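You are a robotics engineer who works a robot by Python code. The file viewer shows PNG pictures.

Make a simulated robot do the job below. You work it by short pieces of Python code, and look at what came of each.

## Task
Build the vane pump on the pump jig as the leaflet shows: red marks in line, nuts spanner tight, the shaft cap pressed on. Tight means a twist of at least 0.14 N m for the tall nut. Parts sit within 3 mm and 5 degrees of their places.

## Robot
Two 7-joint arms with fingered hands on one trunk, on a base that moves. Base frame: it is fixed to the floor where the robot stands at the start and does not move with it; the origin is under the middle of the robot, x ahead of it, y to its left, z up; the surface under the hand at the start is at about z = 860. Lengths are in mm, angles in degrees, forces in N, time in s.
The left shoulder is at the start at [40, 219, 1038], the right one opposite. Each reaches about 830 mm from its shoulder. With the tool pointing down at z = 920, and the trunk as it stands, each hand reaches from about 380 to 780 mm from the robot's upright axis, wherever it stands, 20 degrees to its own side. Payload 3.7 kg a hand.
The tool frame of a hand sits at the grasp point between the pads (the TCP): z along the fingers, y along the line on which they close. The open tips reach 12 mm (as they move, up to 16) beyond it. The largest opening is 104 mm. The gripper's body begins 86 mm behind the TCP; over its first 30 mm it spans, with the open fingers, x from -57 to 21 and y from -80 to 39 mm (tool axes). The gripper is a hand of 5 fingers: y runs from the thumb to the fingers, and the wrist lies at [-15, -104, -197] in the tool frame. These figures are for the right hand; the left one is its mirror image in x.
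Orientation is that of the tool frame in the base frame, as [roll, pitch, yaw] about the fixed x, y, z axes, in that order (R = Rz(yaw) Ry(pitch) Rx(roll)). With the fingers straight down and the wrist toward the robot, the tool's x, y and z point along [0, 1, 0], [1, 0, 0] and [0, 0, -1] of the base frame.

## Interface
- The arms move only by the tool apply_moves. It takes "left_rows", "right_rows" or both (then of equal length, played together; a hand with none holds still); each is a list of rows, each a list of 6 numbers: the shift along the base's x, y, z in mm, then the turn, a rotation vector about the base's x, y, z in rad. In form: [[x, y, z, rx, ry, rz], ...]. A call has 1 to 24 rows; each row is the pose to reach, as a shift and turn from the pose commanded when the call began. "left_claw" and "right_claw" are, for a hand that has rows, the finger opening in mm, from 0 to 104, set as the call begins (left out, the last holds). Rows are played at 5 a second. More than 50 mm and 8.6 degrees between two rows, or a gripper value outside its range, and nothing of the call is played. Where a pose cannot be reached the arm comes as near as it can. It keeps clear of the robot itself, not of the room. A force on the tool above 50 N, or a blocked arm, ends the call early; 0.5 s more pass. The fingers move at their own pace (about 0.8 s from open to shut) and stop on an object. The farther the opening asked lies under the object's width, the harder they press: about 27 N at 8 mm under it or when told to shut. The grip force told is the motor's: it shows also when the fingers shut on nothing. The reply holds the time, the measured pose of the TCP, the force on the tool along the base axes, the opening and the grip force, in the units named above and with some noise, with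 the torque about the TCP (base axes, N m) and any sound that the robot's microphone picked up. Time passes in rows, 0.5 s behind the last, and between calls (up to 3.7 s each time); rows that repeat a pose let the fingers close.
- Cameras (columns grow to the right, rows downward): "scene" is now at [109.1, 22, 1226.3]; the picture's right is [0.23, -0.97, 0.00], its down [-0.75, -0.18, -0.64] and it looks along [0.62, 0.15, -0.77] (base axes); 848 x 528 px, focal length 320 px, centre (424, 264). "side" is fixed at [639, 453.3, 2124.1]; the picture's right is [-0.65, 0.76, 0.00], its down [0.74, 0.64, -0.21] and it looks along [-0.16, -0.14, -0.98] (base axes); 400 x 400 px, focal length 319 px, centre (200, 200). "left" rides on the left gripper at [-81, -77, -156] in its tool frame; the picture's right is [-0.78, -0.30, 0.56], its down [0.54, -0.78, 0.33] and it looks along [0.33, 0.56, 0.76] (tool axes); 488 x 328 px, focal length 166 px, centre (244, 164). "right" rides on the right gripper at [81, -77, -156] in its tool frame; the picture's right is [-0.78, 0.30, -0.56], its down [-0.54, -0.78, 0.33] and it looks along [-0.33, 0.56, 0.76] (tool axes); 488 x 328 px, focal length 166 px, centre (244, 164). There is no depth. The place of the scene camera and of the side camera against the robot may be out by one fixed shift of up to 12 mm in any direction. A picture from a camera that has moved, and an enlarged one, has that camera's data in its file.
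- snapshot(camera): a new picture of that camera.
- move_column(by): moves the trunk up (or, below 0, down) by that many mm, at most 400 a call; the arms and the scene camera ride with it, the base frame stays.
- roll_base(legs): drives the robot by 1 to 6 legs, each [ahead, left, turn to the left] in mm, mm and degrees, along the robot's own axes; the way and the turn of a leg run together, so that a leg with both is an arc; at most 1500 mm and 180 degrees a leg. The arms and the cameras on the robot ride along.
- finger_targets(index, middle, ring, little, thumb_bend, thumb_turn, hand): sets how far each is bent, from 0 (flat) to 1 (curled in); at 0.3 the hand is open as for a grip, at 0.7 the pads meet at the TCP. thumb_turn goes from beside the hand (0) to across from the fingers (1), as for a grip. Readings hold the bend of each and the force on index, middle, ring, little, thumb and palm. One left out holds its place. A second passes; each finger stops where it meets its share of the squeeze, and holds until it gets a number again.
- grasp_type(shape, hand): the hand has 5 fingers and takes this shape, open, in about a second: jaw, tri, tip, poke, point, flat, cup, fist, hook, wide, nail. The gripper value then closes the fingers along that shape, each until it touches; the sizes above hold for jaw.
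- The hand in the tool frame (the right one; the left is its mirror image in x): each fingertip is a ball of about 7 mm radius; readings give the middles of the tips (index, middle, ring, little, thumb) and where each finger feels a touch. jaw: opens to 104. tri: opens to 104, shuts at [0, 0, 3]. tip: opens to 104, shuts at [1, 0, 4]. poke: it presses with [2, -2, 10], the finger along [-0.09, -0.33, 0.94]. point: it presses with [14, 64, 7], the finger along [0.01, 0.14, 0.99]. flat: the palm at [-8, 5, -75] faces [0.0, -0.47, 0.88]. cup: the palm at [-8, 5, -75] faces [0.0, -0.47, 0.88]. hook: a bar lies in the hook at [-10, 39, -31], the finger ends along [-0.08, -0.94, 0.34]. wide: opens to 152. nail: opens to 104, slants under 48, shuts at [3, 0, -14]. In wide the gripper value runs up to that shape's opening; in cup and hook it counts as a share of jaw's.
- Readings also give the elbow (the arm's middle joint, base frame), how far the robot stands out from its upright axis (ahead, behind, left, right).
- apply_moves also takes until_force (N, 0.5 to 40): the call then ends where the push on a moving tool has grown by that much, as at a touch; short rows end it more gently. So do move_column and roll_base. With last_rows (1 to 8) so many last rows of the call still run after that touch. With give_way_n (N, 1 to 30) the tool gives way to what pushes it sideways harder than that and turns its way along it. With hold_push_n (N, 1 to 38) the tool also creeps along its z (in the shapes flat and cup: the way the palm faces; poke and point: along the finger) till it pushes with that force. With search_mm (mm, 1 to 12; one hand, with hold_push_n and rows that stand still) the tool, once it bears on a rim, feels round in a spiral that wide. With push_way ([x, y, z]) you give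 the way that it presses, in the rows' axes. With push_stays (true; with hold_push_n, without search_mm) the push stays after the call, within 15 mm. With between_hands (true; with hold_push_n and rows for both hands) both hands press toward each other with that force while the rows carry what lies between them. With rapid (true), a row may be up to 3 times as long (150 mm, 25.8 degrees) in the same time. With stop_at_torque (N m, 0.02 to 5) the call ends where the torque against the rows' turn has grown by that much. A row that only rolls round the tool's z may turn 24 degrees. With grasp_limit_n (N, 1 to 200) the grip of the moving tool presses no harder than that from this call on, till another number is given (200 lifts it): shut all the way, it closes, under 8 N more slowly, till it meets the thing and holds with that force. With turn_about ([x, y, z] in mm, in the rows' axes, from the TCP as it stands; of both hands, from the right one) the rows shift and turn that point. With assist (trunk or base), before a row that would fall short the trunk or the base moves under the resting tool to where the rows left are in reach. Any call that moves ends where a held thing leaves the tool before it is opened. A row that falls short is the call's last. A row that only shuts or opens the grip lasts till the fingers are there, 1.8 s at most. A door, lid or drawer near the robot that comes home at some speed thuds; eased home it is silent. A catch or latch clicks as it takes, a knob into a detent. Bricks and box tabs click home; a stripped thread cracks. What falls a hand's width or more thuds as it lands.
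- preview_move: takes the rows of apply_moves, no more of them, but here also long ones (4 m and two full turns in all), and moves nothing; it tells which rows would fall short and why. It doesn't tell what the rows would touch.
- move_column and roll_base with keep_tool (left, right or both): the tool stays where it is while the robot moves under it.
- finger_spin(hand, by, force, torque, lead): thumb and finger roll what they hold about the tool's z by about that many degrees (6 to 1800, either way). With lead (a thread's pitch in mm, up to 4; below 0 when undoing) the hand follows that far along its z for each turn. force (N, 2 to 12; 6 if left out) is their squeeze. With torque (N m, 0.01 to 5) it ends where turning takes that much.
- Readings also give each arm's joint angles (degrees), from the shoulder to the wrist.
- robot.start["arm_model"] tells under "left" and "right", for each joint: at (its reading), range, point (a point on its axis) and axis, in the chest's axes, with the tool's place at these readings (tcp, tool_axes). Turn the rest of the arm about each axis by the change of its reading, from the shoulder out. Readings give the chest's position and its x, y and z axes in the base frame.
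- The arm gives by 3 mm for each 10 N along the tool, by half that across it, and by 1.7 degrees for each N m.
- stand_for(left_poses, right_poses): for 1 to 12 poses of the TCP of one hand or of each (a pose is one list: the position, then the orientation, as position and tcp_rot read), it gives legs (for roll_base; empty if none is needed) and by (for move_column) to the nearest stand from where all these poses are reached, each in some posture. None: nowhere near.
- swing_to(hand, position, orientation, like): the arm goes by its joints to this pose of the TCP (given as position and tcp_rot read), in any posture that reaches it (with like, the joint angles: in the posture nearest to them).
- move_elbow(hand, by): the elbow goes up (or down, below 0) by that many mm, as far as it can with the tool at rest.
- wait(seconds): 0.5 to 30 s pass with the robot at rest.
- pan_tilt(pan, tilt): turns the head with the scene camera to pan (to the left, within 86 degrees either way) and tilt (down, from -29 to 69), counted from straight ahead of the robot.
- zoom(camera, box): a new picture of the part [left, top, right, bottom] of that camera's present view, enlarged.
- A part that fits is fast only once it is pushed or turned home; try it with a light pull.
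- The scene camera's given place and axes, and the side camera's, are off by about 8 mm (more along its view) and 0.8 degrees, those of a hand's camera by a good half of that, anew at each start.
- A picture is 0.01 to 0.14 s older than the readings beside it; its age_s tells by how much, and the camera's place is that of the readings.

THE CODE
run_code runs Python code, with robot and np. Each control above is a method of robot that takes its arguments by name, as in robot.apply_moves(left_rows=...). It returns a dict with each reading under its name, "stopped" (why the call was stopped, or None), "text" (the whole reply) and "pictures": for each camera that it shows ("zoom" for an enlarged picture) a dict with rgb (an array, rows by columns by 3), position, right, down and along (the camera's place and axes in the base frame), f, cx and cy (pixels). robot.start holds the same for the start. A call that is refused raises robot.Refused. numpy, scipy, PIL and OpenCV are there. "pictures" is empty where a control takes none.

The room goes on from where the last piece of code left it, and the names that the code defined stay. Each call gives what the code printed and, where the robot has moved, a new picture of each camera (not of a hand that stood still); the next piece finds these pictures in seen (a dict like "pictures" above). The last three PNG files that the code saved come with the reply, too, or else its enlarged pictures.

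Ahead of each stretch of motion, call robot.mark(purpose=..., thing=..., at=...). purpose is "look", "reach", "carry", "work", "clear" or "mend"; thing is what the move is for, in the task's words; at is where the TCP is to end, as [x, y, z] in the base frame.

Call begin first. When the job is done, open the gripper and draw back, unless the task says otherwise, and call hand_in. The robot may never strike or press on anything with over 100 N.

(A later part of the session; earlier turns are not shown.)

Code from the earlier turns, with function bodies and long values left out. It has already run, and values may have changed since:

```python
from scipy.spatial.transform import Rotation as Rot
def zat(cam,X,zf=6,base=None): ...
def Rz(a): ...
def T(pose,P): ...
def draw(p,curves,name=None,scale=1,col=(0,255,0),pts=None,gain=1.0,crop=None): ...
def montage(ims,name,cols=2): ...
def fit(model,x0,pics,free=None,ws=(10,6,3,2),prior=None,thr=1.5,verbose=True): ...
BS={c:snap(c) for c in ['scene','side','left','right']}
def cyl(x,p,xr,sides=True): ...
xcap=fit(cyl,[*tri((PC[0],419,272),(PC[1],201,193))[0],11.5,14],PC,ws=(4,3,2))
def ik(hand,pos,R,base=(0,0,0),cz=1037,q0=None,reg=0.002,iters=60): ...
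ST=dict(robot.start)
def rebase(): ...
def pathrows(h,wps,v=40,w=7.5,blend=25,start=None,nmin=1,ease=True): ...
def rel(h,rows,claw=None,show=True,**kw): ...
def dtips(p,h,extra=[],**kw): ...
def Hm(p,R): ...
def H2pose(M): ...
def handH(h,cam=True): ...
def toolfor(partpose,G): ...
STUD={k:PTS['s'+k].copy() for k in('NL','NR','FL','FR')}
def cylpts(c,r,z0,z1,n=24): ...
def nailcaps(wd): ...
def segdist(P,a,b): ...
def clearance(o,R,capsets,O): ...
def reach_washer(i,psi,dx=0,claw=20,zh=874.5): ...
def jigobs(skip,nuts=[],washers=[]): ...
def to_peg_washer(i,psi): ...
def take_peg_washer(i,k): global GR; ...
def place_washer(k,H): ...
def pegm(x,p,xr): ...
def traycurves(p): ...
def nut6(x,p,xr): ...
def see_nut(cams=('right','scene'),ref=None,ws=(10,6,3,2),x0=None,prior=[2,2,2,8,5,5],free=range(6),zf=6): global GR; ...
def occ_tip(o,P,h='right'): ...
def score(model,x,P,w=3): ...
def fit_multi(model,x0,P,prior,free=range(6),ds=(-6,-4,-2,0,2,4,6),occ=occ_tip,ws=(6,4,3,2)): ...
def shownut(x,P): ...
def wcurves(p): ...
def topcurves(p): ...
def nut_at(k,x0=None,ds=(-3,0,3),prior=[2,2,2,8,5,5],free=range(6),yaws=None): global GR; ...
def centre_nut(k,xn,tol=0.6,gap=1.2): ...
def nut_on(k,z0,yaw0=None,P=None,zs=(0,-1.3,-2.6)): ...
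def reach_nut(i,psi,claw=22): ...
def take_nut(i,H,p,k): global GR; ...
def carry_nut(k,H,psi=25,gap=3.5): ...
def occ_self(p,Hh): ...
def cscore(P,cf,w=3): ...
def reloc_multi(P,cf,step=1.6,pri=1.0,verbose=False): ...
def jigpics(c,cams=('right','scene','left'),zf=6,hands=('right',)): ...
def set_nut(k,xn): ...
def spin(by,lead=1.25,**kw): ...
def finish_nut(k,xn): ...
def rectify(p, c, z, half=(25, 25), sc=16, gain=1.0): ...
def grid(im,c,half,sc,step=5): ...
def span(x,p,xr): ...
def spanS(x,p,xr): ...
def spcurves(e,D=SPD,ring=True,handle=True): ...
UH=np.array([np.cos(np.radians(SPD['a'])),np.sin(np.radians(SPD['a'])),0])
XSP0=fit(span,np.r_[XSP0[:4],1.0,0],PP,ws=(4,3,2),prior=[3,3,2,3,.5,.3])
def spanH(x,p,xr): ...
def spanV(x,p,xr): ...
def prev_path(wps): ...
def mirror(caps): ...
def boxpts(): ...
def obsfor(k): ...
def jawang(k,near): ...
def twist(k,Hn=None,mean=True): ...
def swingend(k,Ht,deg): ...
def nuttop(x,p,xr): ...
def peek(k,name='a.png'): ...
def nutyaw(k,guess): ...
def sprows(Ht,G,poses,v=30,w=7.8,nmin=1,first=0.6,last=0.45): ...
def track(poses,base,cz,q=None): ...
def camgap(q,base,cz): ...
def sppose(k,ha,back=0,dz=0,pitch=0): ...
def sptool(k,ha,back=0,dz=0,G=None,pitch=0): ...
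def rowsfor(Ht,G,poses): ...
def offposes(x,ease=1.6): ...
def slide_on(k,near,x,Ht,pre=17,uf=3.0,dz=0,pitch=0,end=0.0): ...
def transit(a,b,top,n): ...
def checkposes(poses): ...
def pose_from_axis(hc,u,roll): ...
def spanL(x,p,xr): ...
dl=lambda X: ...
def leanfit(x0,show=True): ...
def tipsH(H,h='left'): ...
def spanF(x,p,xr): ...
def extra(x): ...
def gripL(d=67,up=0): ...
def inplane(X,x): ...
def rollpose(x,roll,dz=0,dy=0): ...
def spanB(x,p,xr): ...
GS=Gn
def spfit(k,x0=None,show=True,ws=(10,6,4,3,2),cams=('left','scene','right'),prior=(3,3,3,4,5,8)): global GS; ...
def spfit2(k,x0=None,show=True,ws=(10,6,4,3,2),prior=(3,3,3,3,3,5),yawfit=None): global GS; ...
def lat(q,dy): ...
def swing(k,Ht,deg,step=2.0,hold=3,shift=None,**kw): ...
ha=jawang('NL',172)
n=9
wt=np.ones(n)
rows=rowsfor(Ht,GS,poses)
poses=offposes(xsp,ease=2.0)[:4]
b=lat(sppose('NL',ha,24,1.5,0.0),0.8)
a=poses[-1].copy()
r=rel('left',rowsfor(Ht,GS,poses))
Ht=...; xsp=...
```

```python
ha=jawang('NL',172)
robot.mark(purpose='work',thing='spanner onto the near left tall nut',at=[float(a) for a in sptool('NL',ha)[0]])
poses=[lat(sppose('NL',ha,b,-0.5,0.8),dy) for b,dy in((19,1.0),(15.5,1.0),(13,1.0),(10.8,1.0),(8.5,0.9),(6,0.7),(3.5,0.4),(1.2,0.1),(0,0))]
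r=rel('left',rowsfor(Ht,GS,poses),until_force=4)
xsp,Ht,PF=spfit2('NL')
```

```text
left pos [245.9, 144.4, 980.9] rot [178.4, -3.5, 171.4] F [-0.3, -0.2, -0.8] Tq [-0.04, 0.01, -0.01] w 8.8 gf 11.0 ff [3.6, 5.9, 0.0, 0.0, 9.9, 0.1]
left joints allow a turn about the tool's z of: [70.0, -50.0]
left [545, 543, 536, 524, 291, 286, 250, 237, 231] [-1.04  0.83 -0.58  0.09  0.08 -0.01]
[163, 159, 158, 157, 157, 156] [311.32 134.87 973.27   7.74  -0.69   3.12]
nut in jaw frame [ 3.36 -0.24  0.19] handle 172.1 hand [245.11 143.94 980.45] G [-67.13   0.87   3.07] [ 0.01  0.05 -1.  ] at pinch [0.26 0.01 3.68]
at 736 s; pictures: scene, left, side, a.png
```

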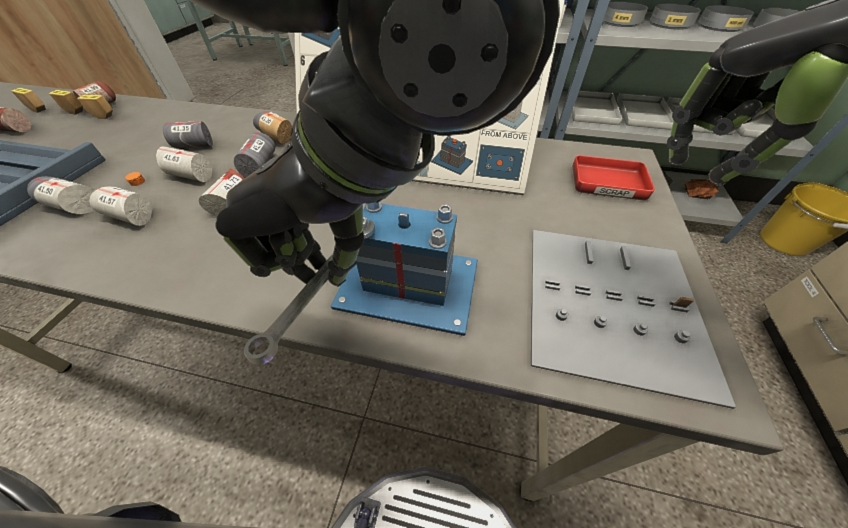

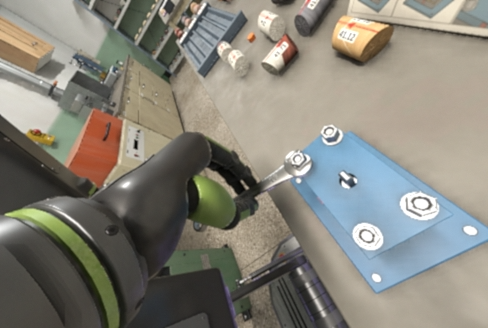

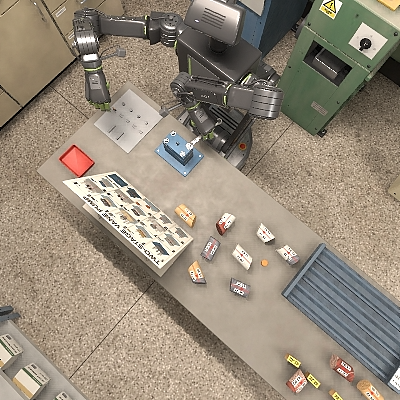

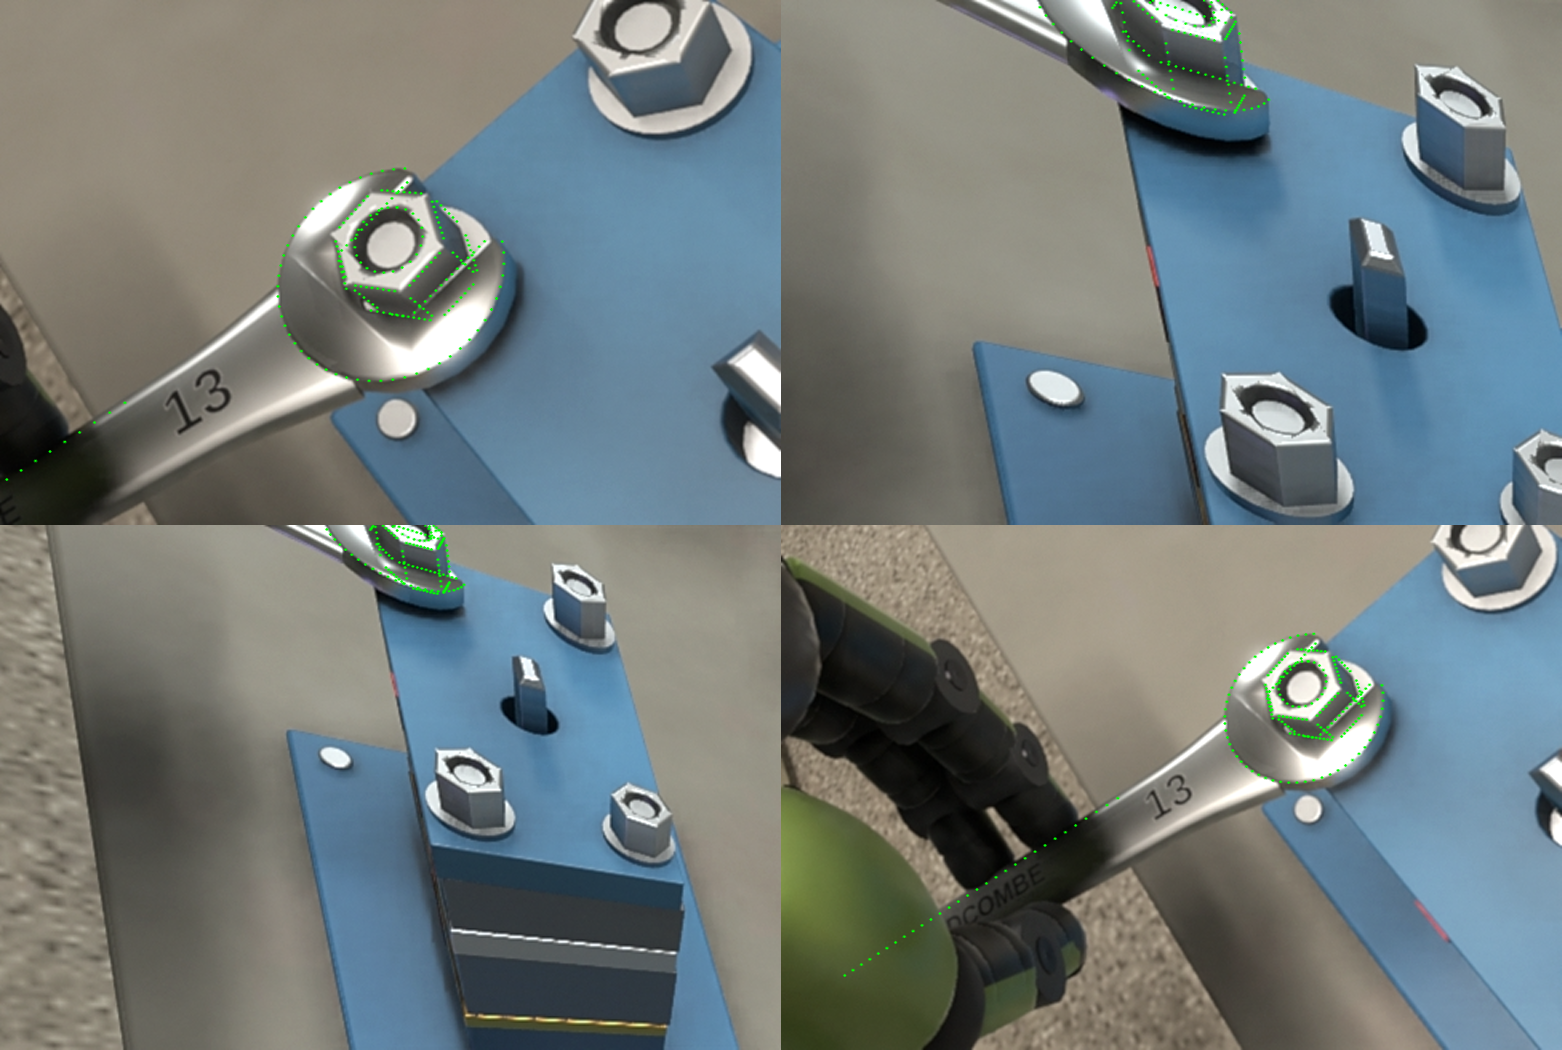

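```python
robot.mark(purpose='work',thing='tighten the near left tall nut',at=swingend('NL',Ht,37))
r=swing('NL',Ht,37,step=2.4,hold=4,stop_at_torque=0.27,until_force=5.5)
print(ST['left_fingertips'],ST['left_touch'],ST['left_joint angles'])
xsp,Ht,PF=spfit2('NL',yawfit=37.8-33);twist('NL',Ht)
```

```text
left pos [264.8, 184.7, 981.9] rot [178.3, -3.8, 134.7] F [-0.5, -0.9, -0.7] Tq [-0.03, -0.02, -0.02] w 7.2 gf 11.3 ff [4.5, 4.3, 0.0, 0.0, 10.7, 0.0]
left joints allow a turn about the tool's z of: [20.0, -80.0]
r 70.0 angle 135.7 Ftan 1.84 Frad -0.18 Fz -0.42 r x F 0.129 Tz -0.02
[[-9.4, 9.9, 4.0], [9.3, 10.4, 4.5], [25.1, -4.2, -64.9], [35.8, -5.8, -70.1], [-0.5, -13.6, 2.9]] [[-9.2, 4.3, 4.5], [9.2, 5.0, 4.5], None, None, [-0.4, -8.8, 2.7]] [150.3, 36.6, -110.0, 138.8, 110.2, -99.7, 130.3]
left [373, 370, 367, 342, 330, 196, 190, 178, 151] [-0.3   1.27 -0.92 -0.    0.    0.07]
nut yaw [(43, 4.0), (39, 3.8), (38, 1.5), (35, 2.2), (34, 10.7)]
[156, 155, 154, 154, 154, 154] [311.45 136.89 973.14 -27.65   1.95   3.06]
nut in jaw frame [ 3.7  -0.09  0.23] handle 136.7 hand [263.19 183.42 980.85] G [-67.38   1.55   3.32] [ 0.    0.04 -1.  ] at pinch [-0.02 -0.9   3.51]
r 70.6 angle 136.8 Ftan 1.84 Frad -0.14 Fz -0.42 r x F 0.13 Tz -0.02
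at 740 s; pictures: scene, left, side, a.png
```

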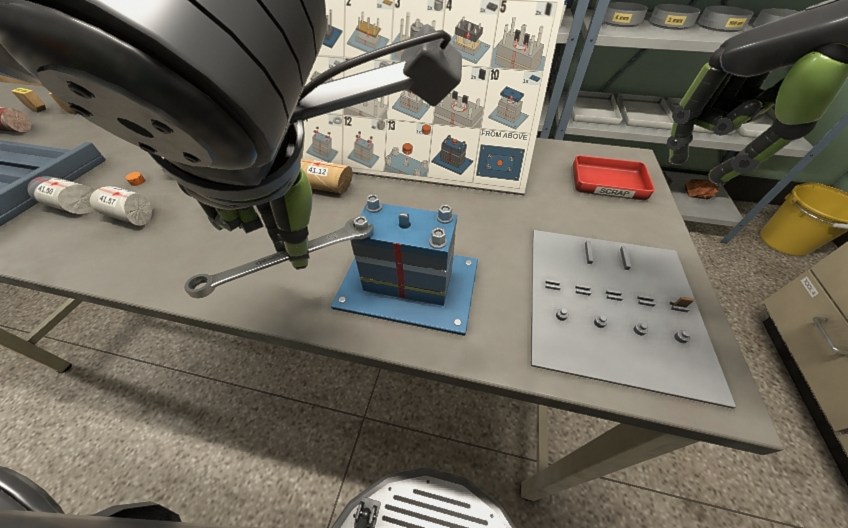

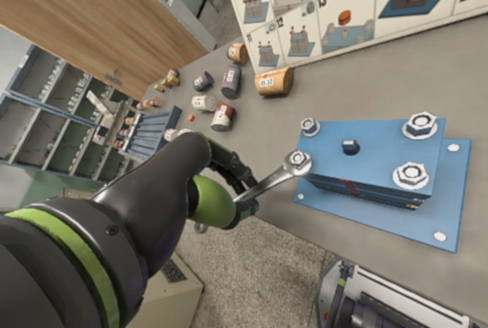

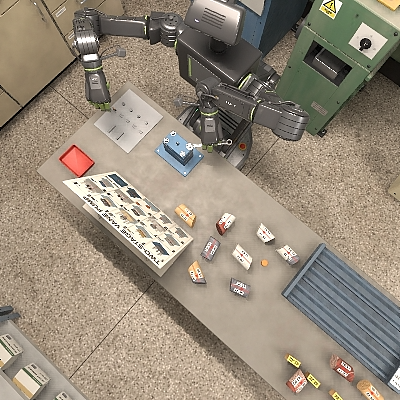

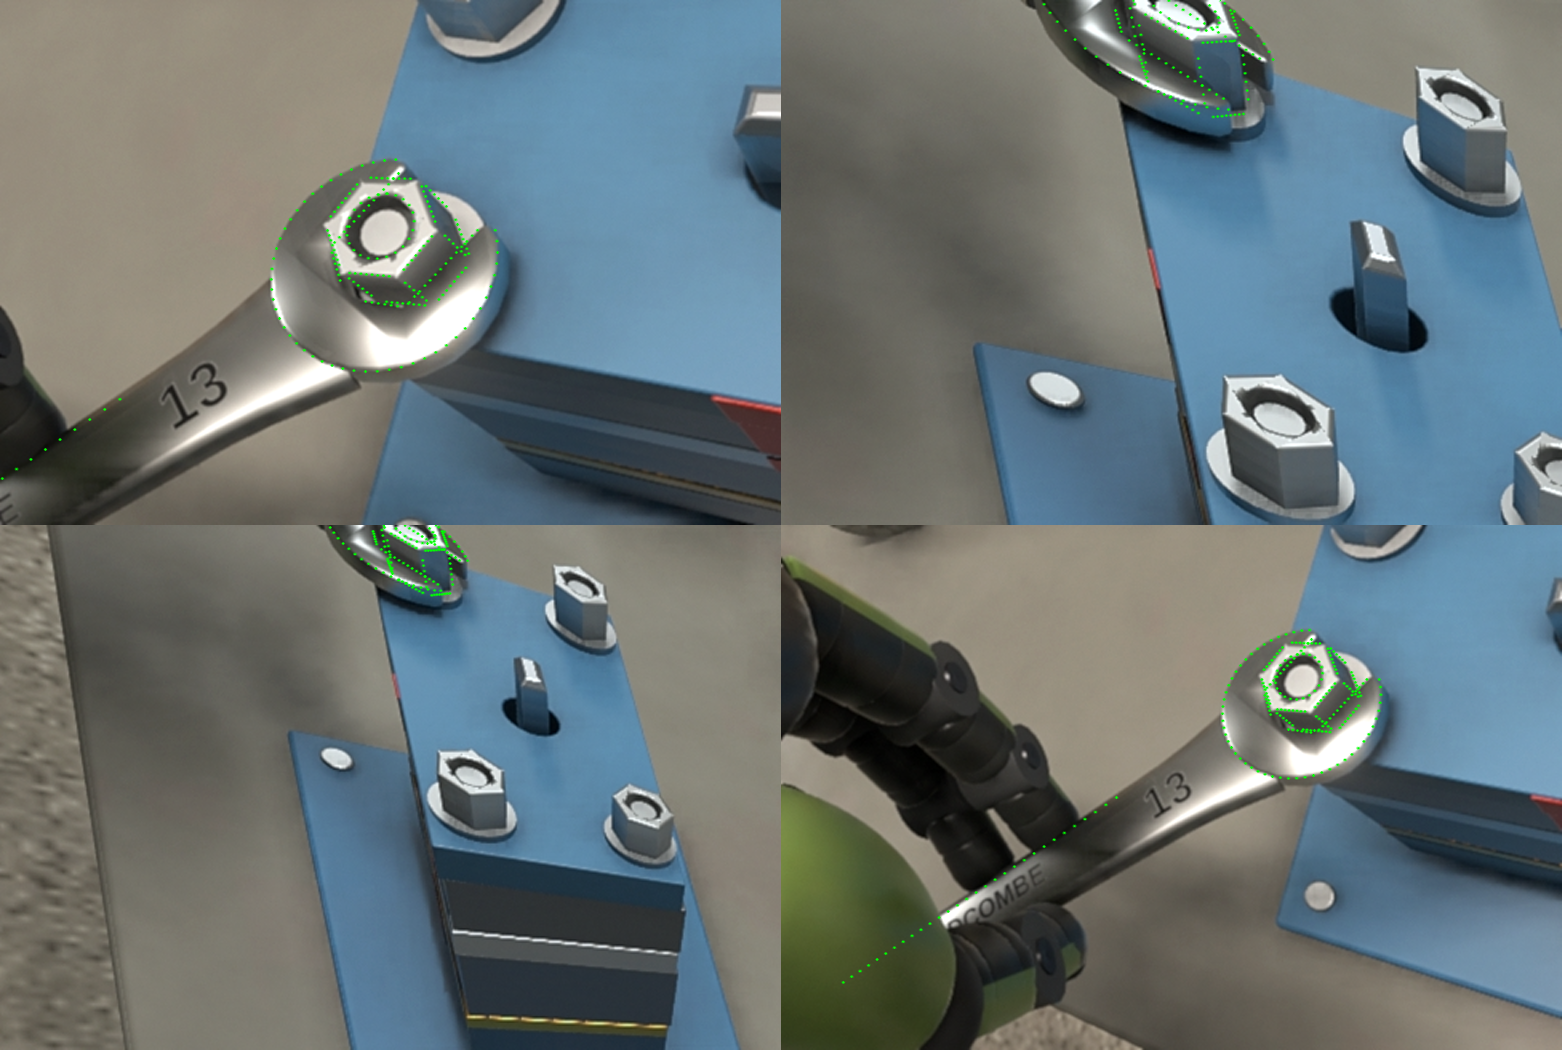

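```python
c=np.array([*STUD['NL'][:2],977.])
def arc(deg,back=0,up=0):
    H=Hm(c+Rz(-deg)@(Ht[:3,3]-c),Rz(-deg)@Ht[:3,:3]);yaw=np.radians(xsp[3]-deg);H[:3,3]+=np.array([-back*np.cos(yaw),-back*np.sin(yaw),up]);return H
def prevH(Hs):
    rows=[[float(a) for a in [*(H[:3,3]-Ht[:3,3]),*Rot.from_matrix(H[:3,:3]@Ht[:3,:3].T).as_rotvec()]] for H in Hs]
    print(robot.preview_move(left_rows=rows)['text'].split('left fingertips')[0])
prevH([arc(d) for d in(5,10,15,20,25,30,35,40)])
prevH([arc(d) for d in(10,20,28)]+[arc(26,b,u) for b,u in((5,0),(10,0),(16,2),(20,8))])
q=np.array(ST['left_joint angles'])
for cz in(1028,990,960):
    print(cz,[ (lambda s:(round(s[1]),round(s[2]),round(s[0][3])))(ik('left',H[:3,3],H[:3,:3],(-31,-5.3,0.3),cz,q)) for H in(arc(0),arc(15),arc(30),arc(40),arc(28,18,2))])
```

```text
every row is in reach

every row is in reach

1028 [(0, 5, 139), (0, 2, 142), (0, 1, 143), (0, 2, 142), (3, 0, 144)]
990 [(0, 9, 134), (0, 7, 137), (0, 7, 137), (0, 7, 137), (0, 5, 139)]
960 [(0, 6, 130), (0, 8, 132), (0, 11, 133), (0, 12, 132), (0, 9, 134)]
at 740 s; pictures: scene, side
```

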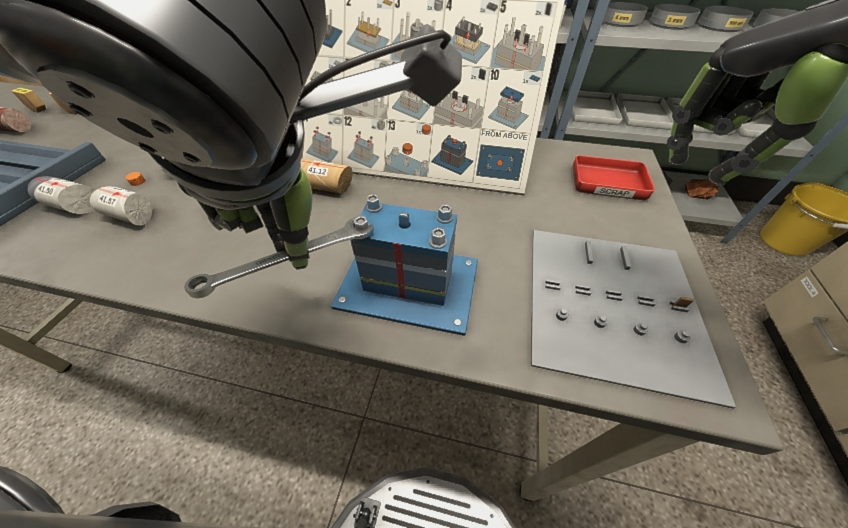

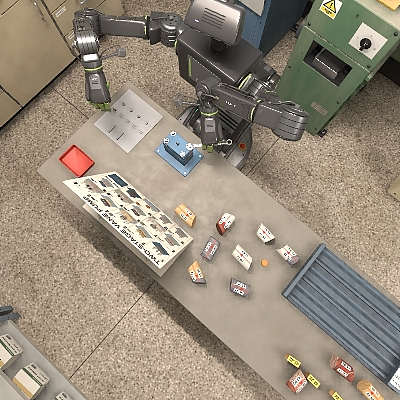

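```python
robot.mark(purpose='work',thing='tighten the near left tall nut',at=swingend('NL',Ht,26))
r=swing('NL',Ht,26,step=2.2,hold=5,stop_at_torque=0.16,until_force=4)
print(ST['left_fingertips'],ST['left_touch'],ST['left_joint angles'])
xsp,Ht,PF=spfit2('NL',yawfit=4-25);twist('NL',Ht)
```

```text
left pos [291.5, 202.8, 980.3] rot [178.5, -3.6, 108.3] F [-2.0, -3.8, -0.1] Tq [-0.03, 0.03, 0.01] w 7.6 gf 10.9 ff [4.3, 3.5, 0.1, 0.1, 11.3, 0.1]
left joints allow a turn about the tool's z of: [260.0, -110.0]
r 71.4 angle 108.9 Ftan 3.34 Frad -2.9 Fz -0.53 r x F 0.238 Tz 0.01
[[-7.5, 9.8, 3.9], [7.6, 8.9, 3.6], [25.1, -4.2, -64.9], [35.8, -5.8, -70.1], [-1.1, -13.8, 3.0]] [[-8.9, 4.5, 3.8], [8.7, 3.7, 3.3], None, None, [-1.1, -8.5, 3.1]] [147.6, 52.9, -109.0, 142.4, 95.6, -92.8, 99.1]
left [426, 380, 258, 216, 215, 197, 186, 181, 178] [-0.45  1.28 -1.   -0.19  0.49  0.  ]
nut yaw [(48, 37.9), (47, 39.0), (44, 37.7), (41, 37.9), (40, 36.8)]
[167, 165, 163, 163, 162, 160] [312.37 137.35 973.71 -53.57   2.96   2.93]
nut in jaw frame [3.19 0.52 0.24] handle 110.8 hand [289.35 201.64 979.91] G [-68.51   1.46   2.29] [-0.01  0.05 -1.  ] at pinch [-1.17 -1.24  1.63]
r 71.2 angle 110.8 Ftan 3.43 Frad -2.78 Fz -0.53 r x F 0.245 Tz 0.01
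at 744 s; pictures: scene, left, side, a.png
```

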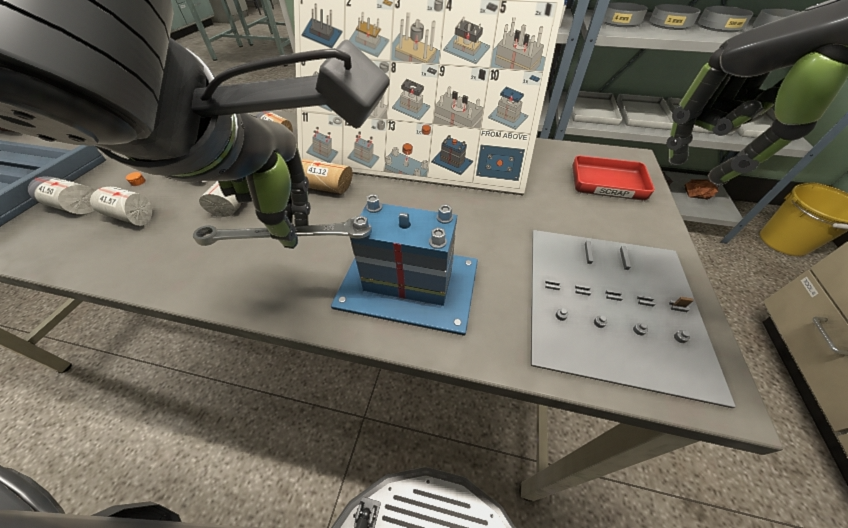

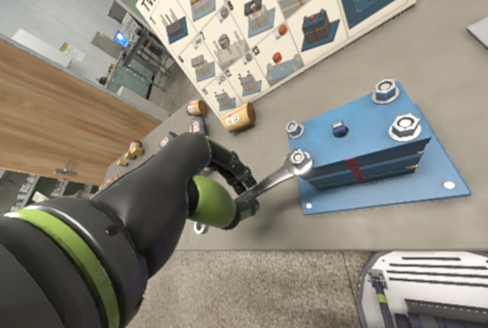

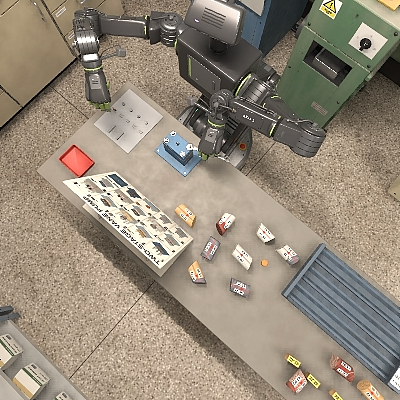

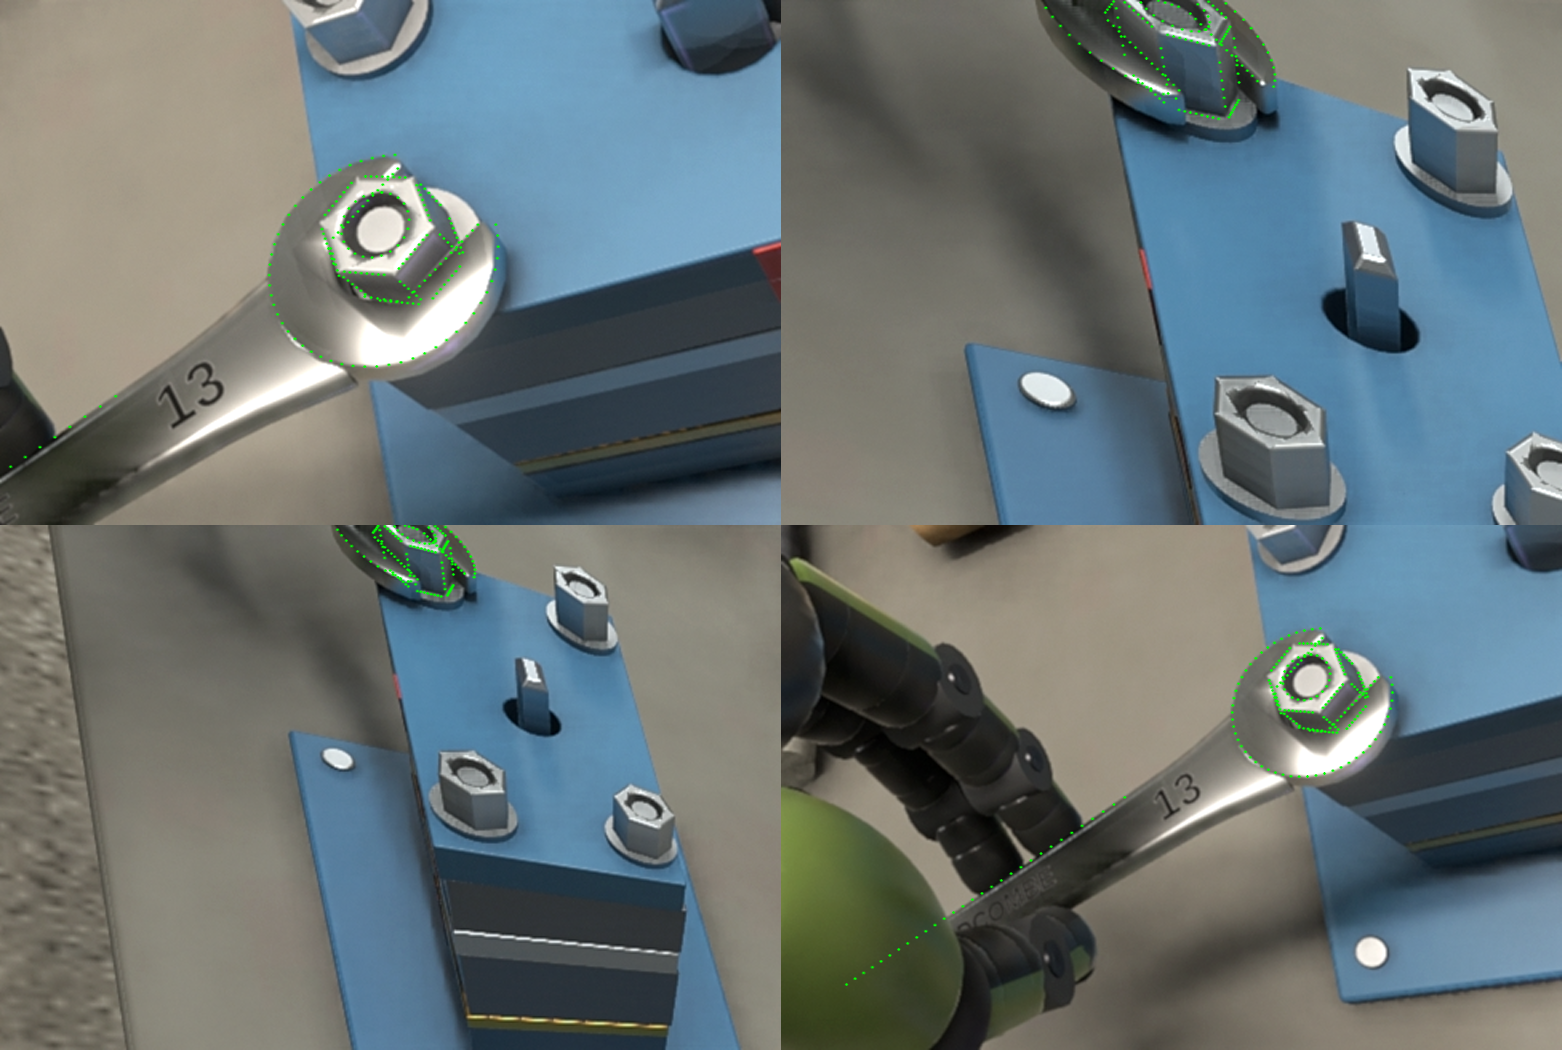

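```python
home=np.r_[XSP0[:2]+[-2,0],884,XSP0[3],0,0]
poses=offposes(xsp,ease=2.0)[:4];a=poses[-1].copy();poses.append(np.r_[a[:3]+[-1,9,8],a[3]-1,a[4:6]*0.8])
rows=rowsfor(Ht,GS,poses)
pa,Ra=toolfor(poses[-1],GS);pb,Rb=toolfor(home,GS)
rows2=pathrows('left',[((312,290,1000),Rb),((300,560,950),Rb),(pb+[0,-8,22],Rb),(pb,Rb)],v=36,start=(pa,Ra))
for r_ in rows2:
    p=pa+np.array(r_[:3]);R=Rot.from_rotvec(r_[3:]).as_matrix()@Ra
    rows.append([float(v) for v in [*(p-Ht[:3,3]),*Rot.from_matrix(R@Ht[:3,:3].T).as_rotvec()]])
print(len(rows),pb);print(robot.preview_move(left_rows=rows)['text'].split('left fingertips')[0])
print([np.round((Hm(Ht[:3,3]+np.array(r_[:3]),Rot.from_rotvec(r_[3:]).as_matrix()@Ht[:3,:3])@GS)[:3,3]).tolist() for r_ in rows])
```

```text
20 [290.93 633.7  885.68]
every row is in reach

[[312.0, 138.0, 974.0], [310.0, 140.0, 974.0], [306.0, 145.0, 974.0], [302.0, 151.0, 976.0], [301.0, 160.0, 984.0], [304.0, 172.0, 987.0], [308.0, 194.0, 992.0], [311.0, 217.0, 996.0], [312.0, 247.0, 994.0], [311.0, 280.0, 988.0], [309.0, 313.0, 981.0], [308.0, 346.0, 975.0], [307.0, 379.0, 969.0], [305.0, 412.0, 963.0], [304.0, 445.0, 957.0], [302.0, 478.0, 950.0], [299.0, 508.0, 938.0], [295.0, 536.0, 920.0], [292.0, 560.0, 898.0], [292.0, 565.0, 884.0]]
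at 744 s; pictures: scene, side
```

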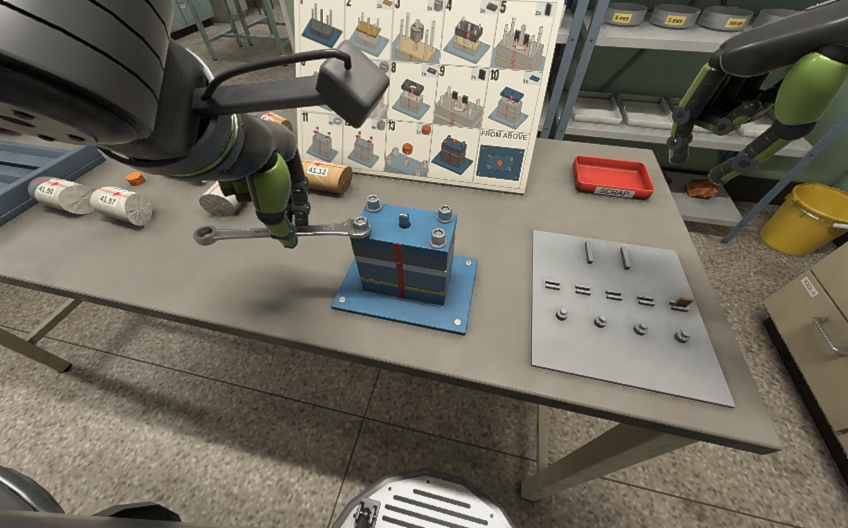

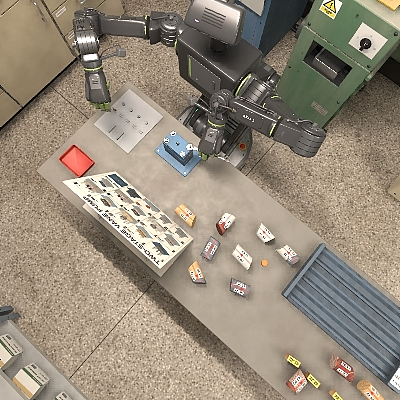

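```python
robot.mark(purpose='carry',thing='spanner back to its place',at=[291,633.7,870])
r=rel('left',rows)
print(ST['left_fingertips'],ST['left_touch'])
rebase();Hh=handH('left');x0=H2pose(Hh@GS)
P=[zat('left',T(x0,UH*20),3.5,BS['left']),zat('scene',T(x0,UH*70),4.5,BS['scene']),zat('side',T(x0,UH*70),6,BS['side'])]
print(x0)
montage([dtips(p,'left',span(x0,p,x0),scale=1 if p['cam']=='scene' else 1.6 if p['cam']=='left' else 1.3) for p in P],'a.png',2)
```

```text
left pos [294.1, 637.4, 885.9] rot [176.5, 0.1, 89.8] F [-0.7, 0.7, -1.3] Tq [-0.02, -0.01, -0.02] w 9.1 gf 10.5 ff [4.7, 5.4, 0.0, 0.0, 10.4, 0.1]
left joints allow a turn about the tool's z of: [90.0, -160.0]
[[-8.8, 9.8, 4.3], [8.8, 11.2, 3.9], [25.1, -4.2, -64.9], [35.8, -5.8, -70.1], [-0.9, -12.5, 3.3]] [[-9.3, 5.5, 3.2], [9.5, 5.6, 4.1], None, None, [-1.0, -9.1, 2.6]]
[295.14 567.14 883.94 -72.19   0.27  -0.67]
at 749 s; pictures: scene, left, side, a.png
```

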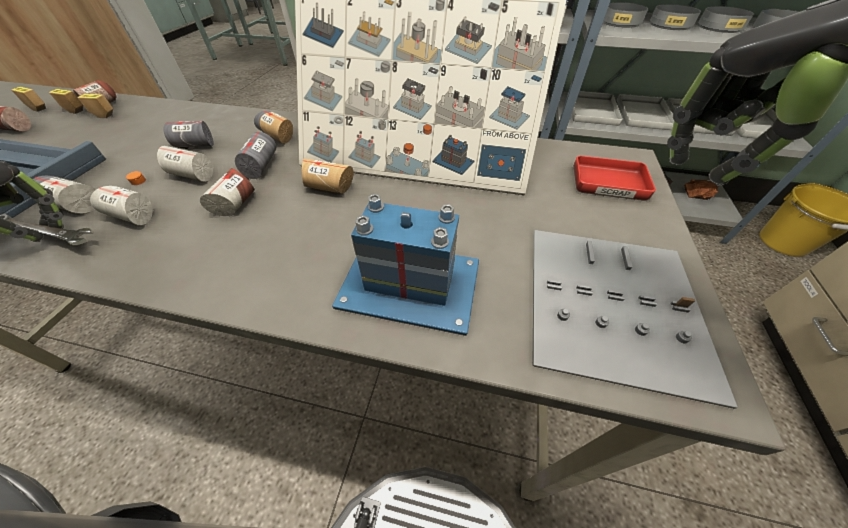

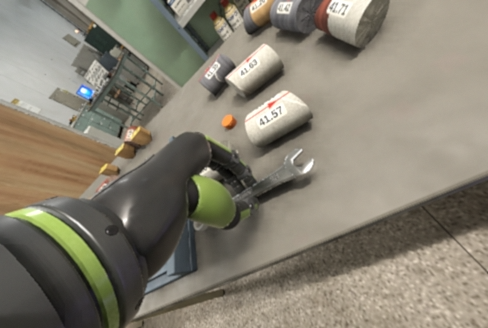

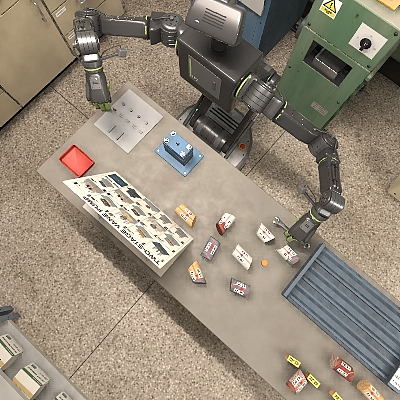

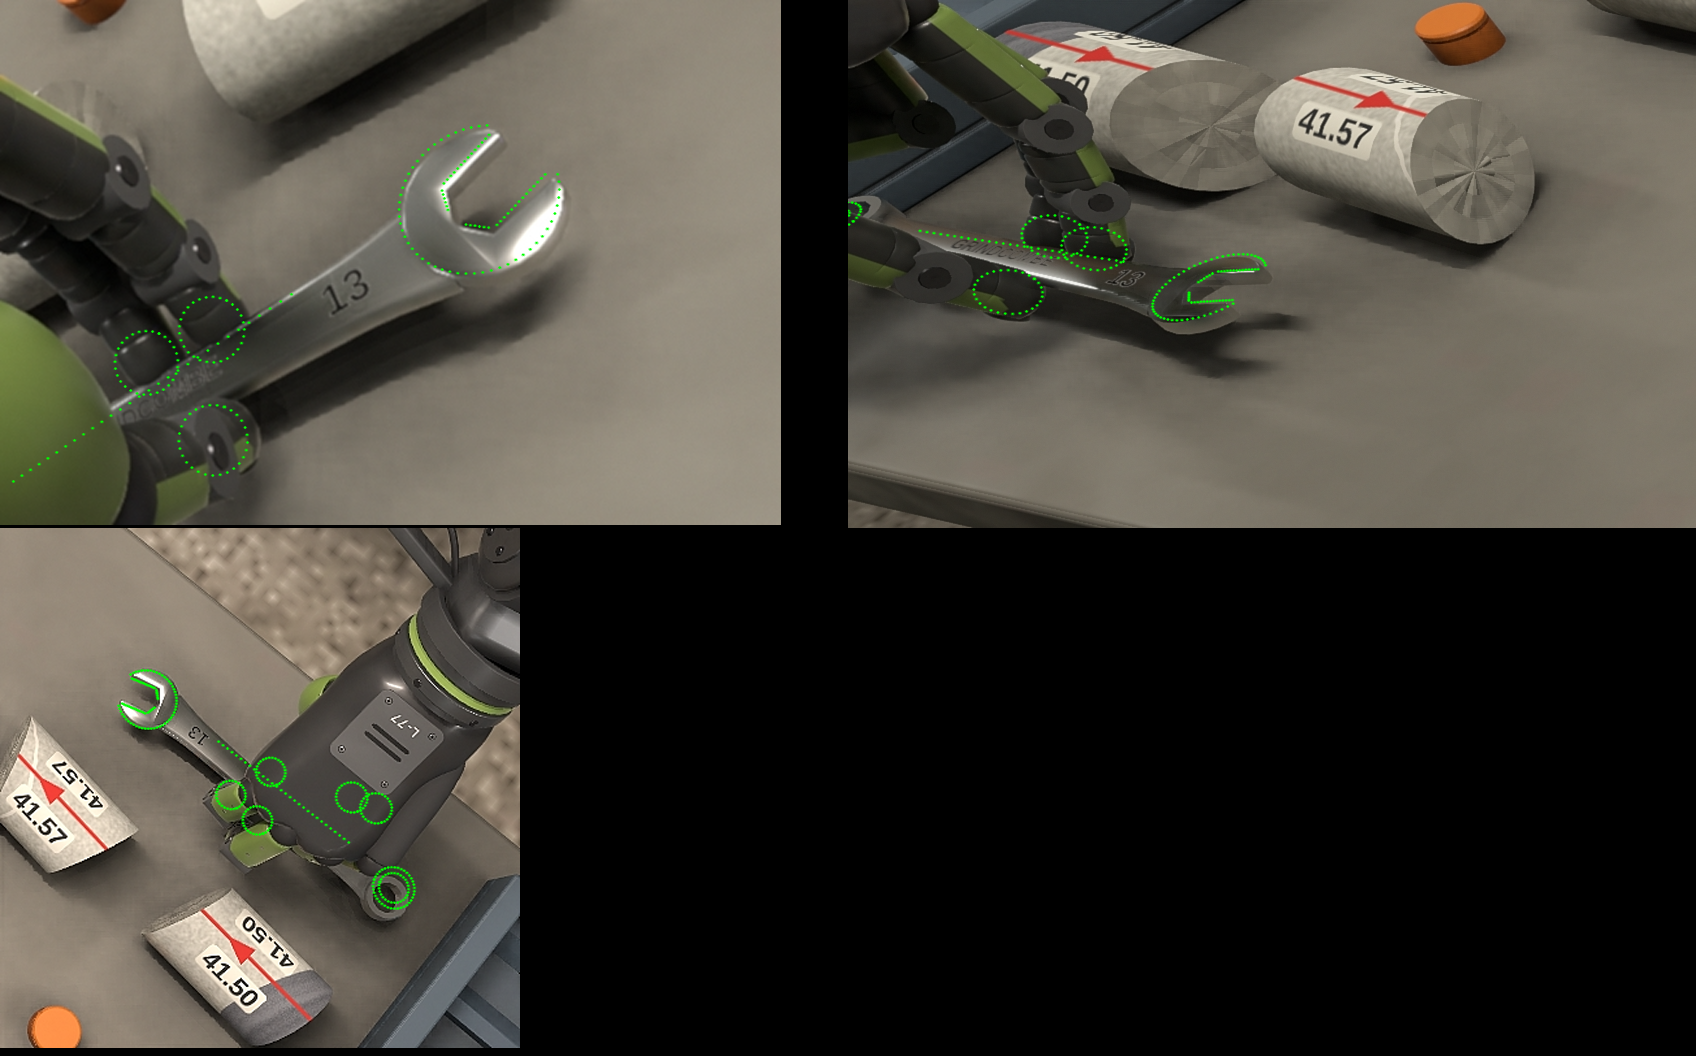

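```python
r=rel('left',[[-3,-2,-4],[-4,-3,-8],[-4,-3,-11],[-4,-3,-14],[-4,-3,-17],[-4,-3,-19]],until_force=2)
robot.mark(purpose='clear',thing='spanner',at=[290,634,930])
r=rel('left',[[0,0,0.5],[0,0,0.8],[0,0,3],[0,0,14],[0,0,34],[0,0,52]],claw=22)
rebase()
P=[zat('left',T(XSP0,UH*40),3,BS['left']),zat('scene',T(XSP0,UH*70),4.5,BS['scene']),zat('side',T(XSP0,UH*70),6,BS['side'])]
xh=fit(spanH,XSP0,P[:1],free=[0,1,3],ws=(14,9,6,3,2),prior=[6,6,1,4,1,1])
print(xcap)
PC=[zat('left',xcap[:3],8,BS['left']),zat('scene',xcap[:3],12,BS['scene']),zat('side',xcap[:3],10,BS['side'])]
xc=fit(cyl,xcap,PC,free=[0,1],ws=(20,12,6,3,2))
montage([draw(p,span(xh,p,xh),scale=1 if p['cam']=='scene' else 1.6 if p['cam']=='left' else 1.3) for p in P[:2]]+[draw(p,cyl(xc,p,xc),scale=1 if p['cam']=='scene' else 1.6 if p['cam']=='left' else 1.3) for p in PC]+[grid(rectify(zat('side',[450,637,880],5,BS['side']),(450,637),883,(130,80),3.2),(450,637),(130,80),3.2,20)],'a.png',2)
```

```text
left pos [290.9, 633.4, 873.7] rot [176.6, 0.1, 89.9] F [0.2, 0.3, -0.5] Tq [-0.04, 0.02, -0.02] w 9.1 gf 11.3 ff [4.9, 5.5, 0.0, 0.0, 10.3, 0.0]
STOPPED: stopped in row 6 (left hand): the force on the tool changed by as much as was asked; the commanded pose now lies on the row's line, as far along as the tool got
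left joints allow a turn about the tool's z of: [100.0, -170.0] | stopped in row 6 (left hand): the force on the tool changed by as much as was asked; the commanded pose now lies on the row's line, as far along as the tool got
left pos [289.8, 631.9, 925.6] rot [176.5, 0.1, 89.8] F [0.1, -0.7, 0.3] Tq [-0.02, -0.01, -0.02] w 21.5 gf 0.0 ff [0.1, 0.0, 0.0, 0.0, 0.0, 0.0]
left joints allow a turn about the tool's z of: [80.0, -100.0]
fit [291.34 562.74 862.14 -75.7    1.21   0.97] n 45 med 0.41 inl 0.98
[448.68 636.4  872.42  11.88  12.92]
fit [449.59 636.6  872.42  11.88  12.92] n 79 med 0.32 inl 0.94
at 753 s; pictures: scene, left, side, a.png
```

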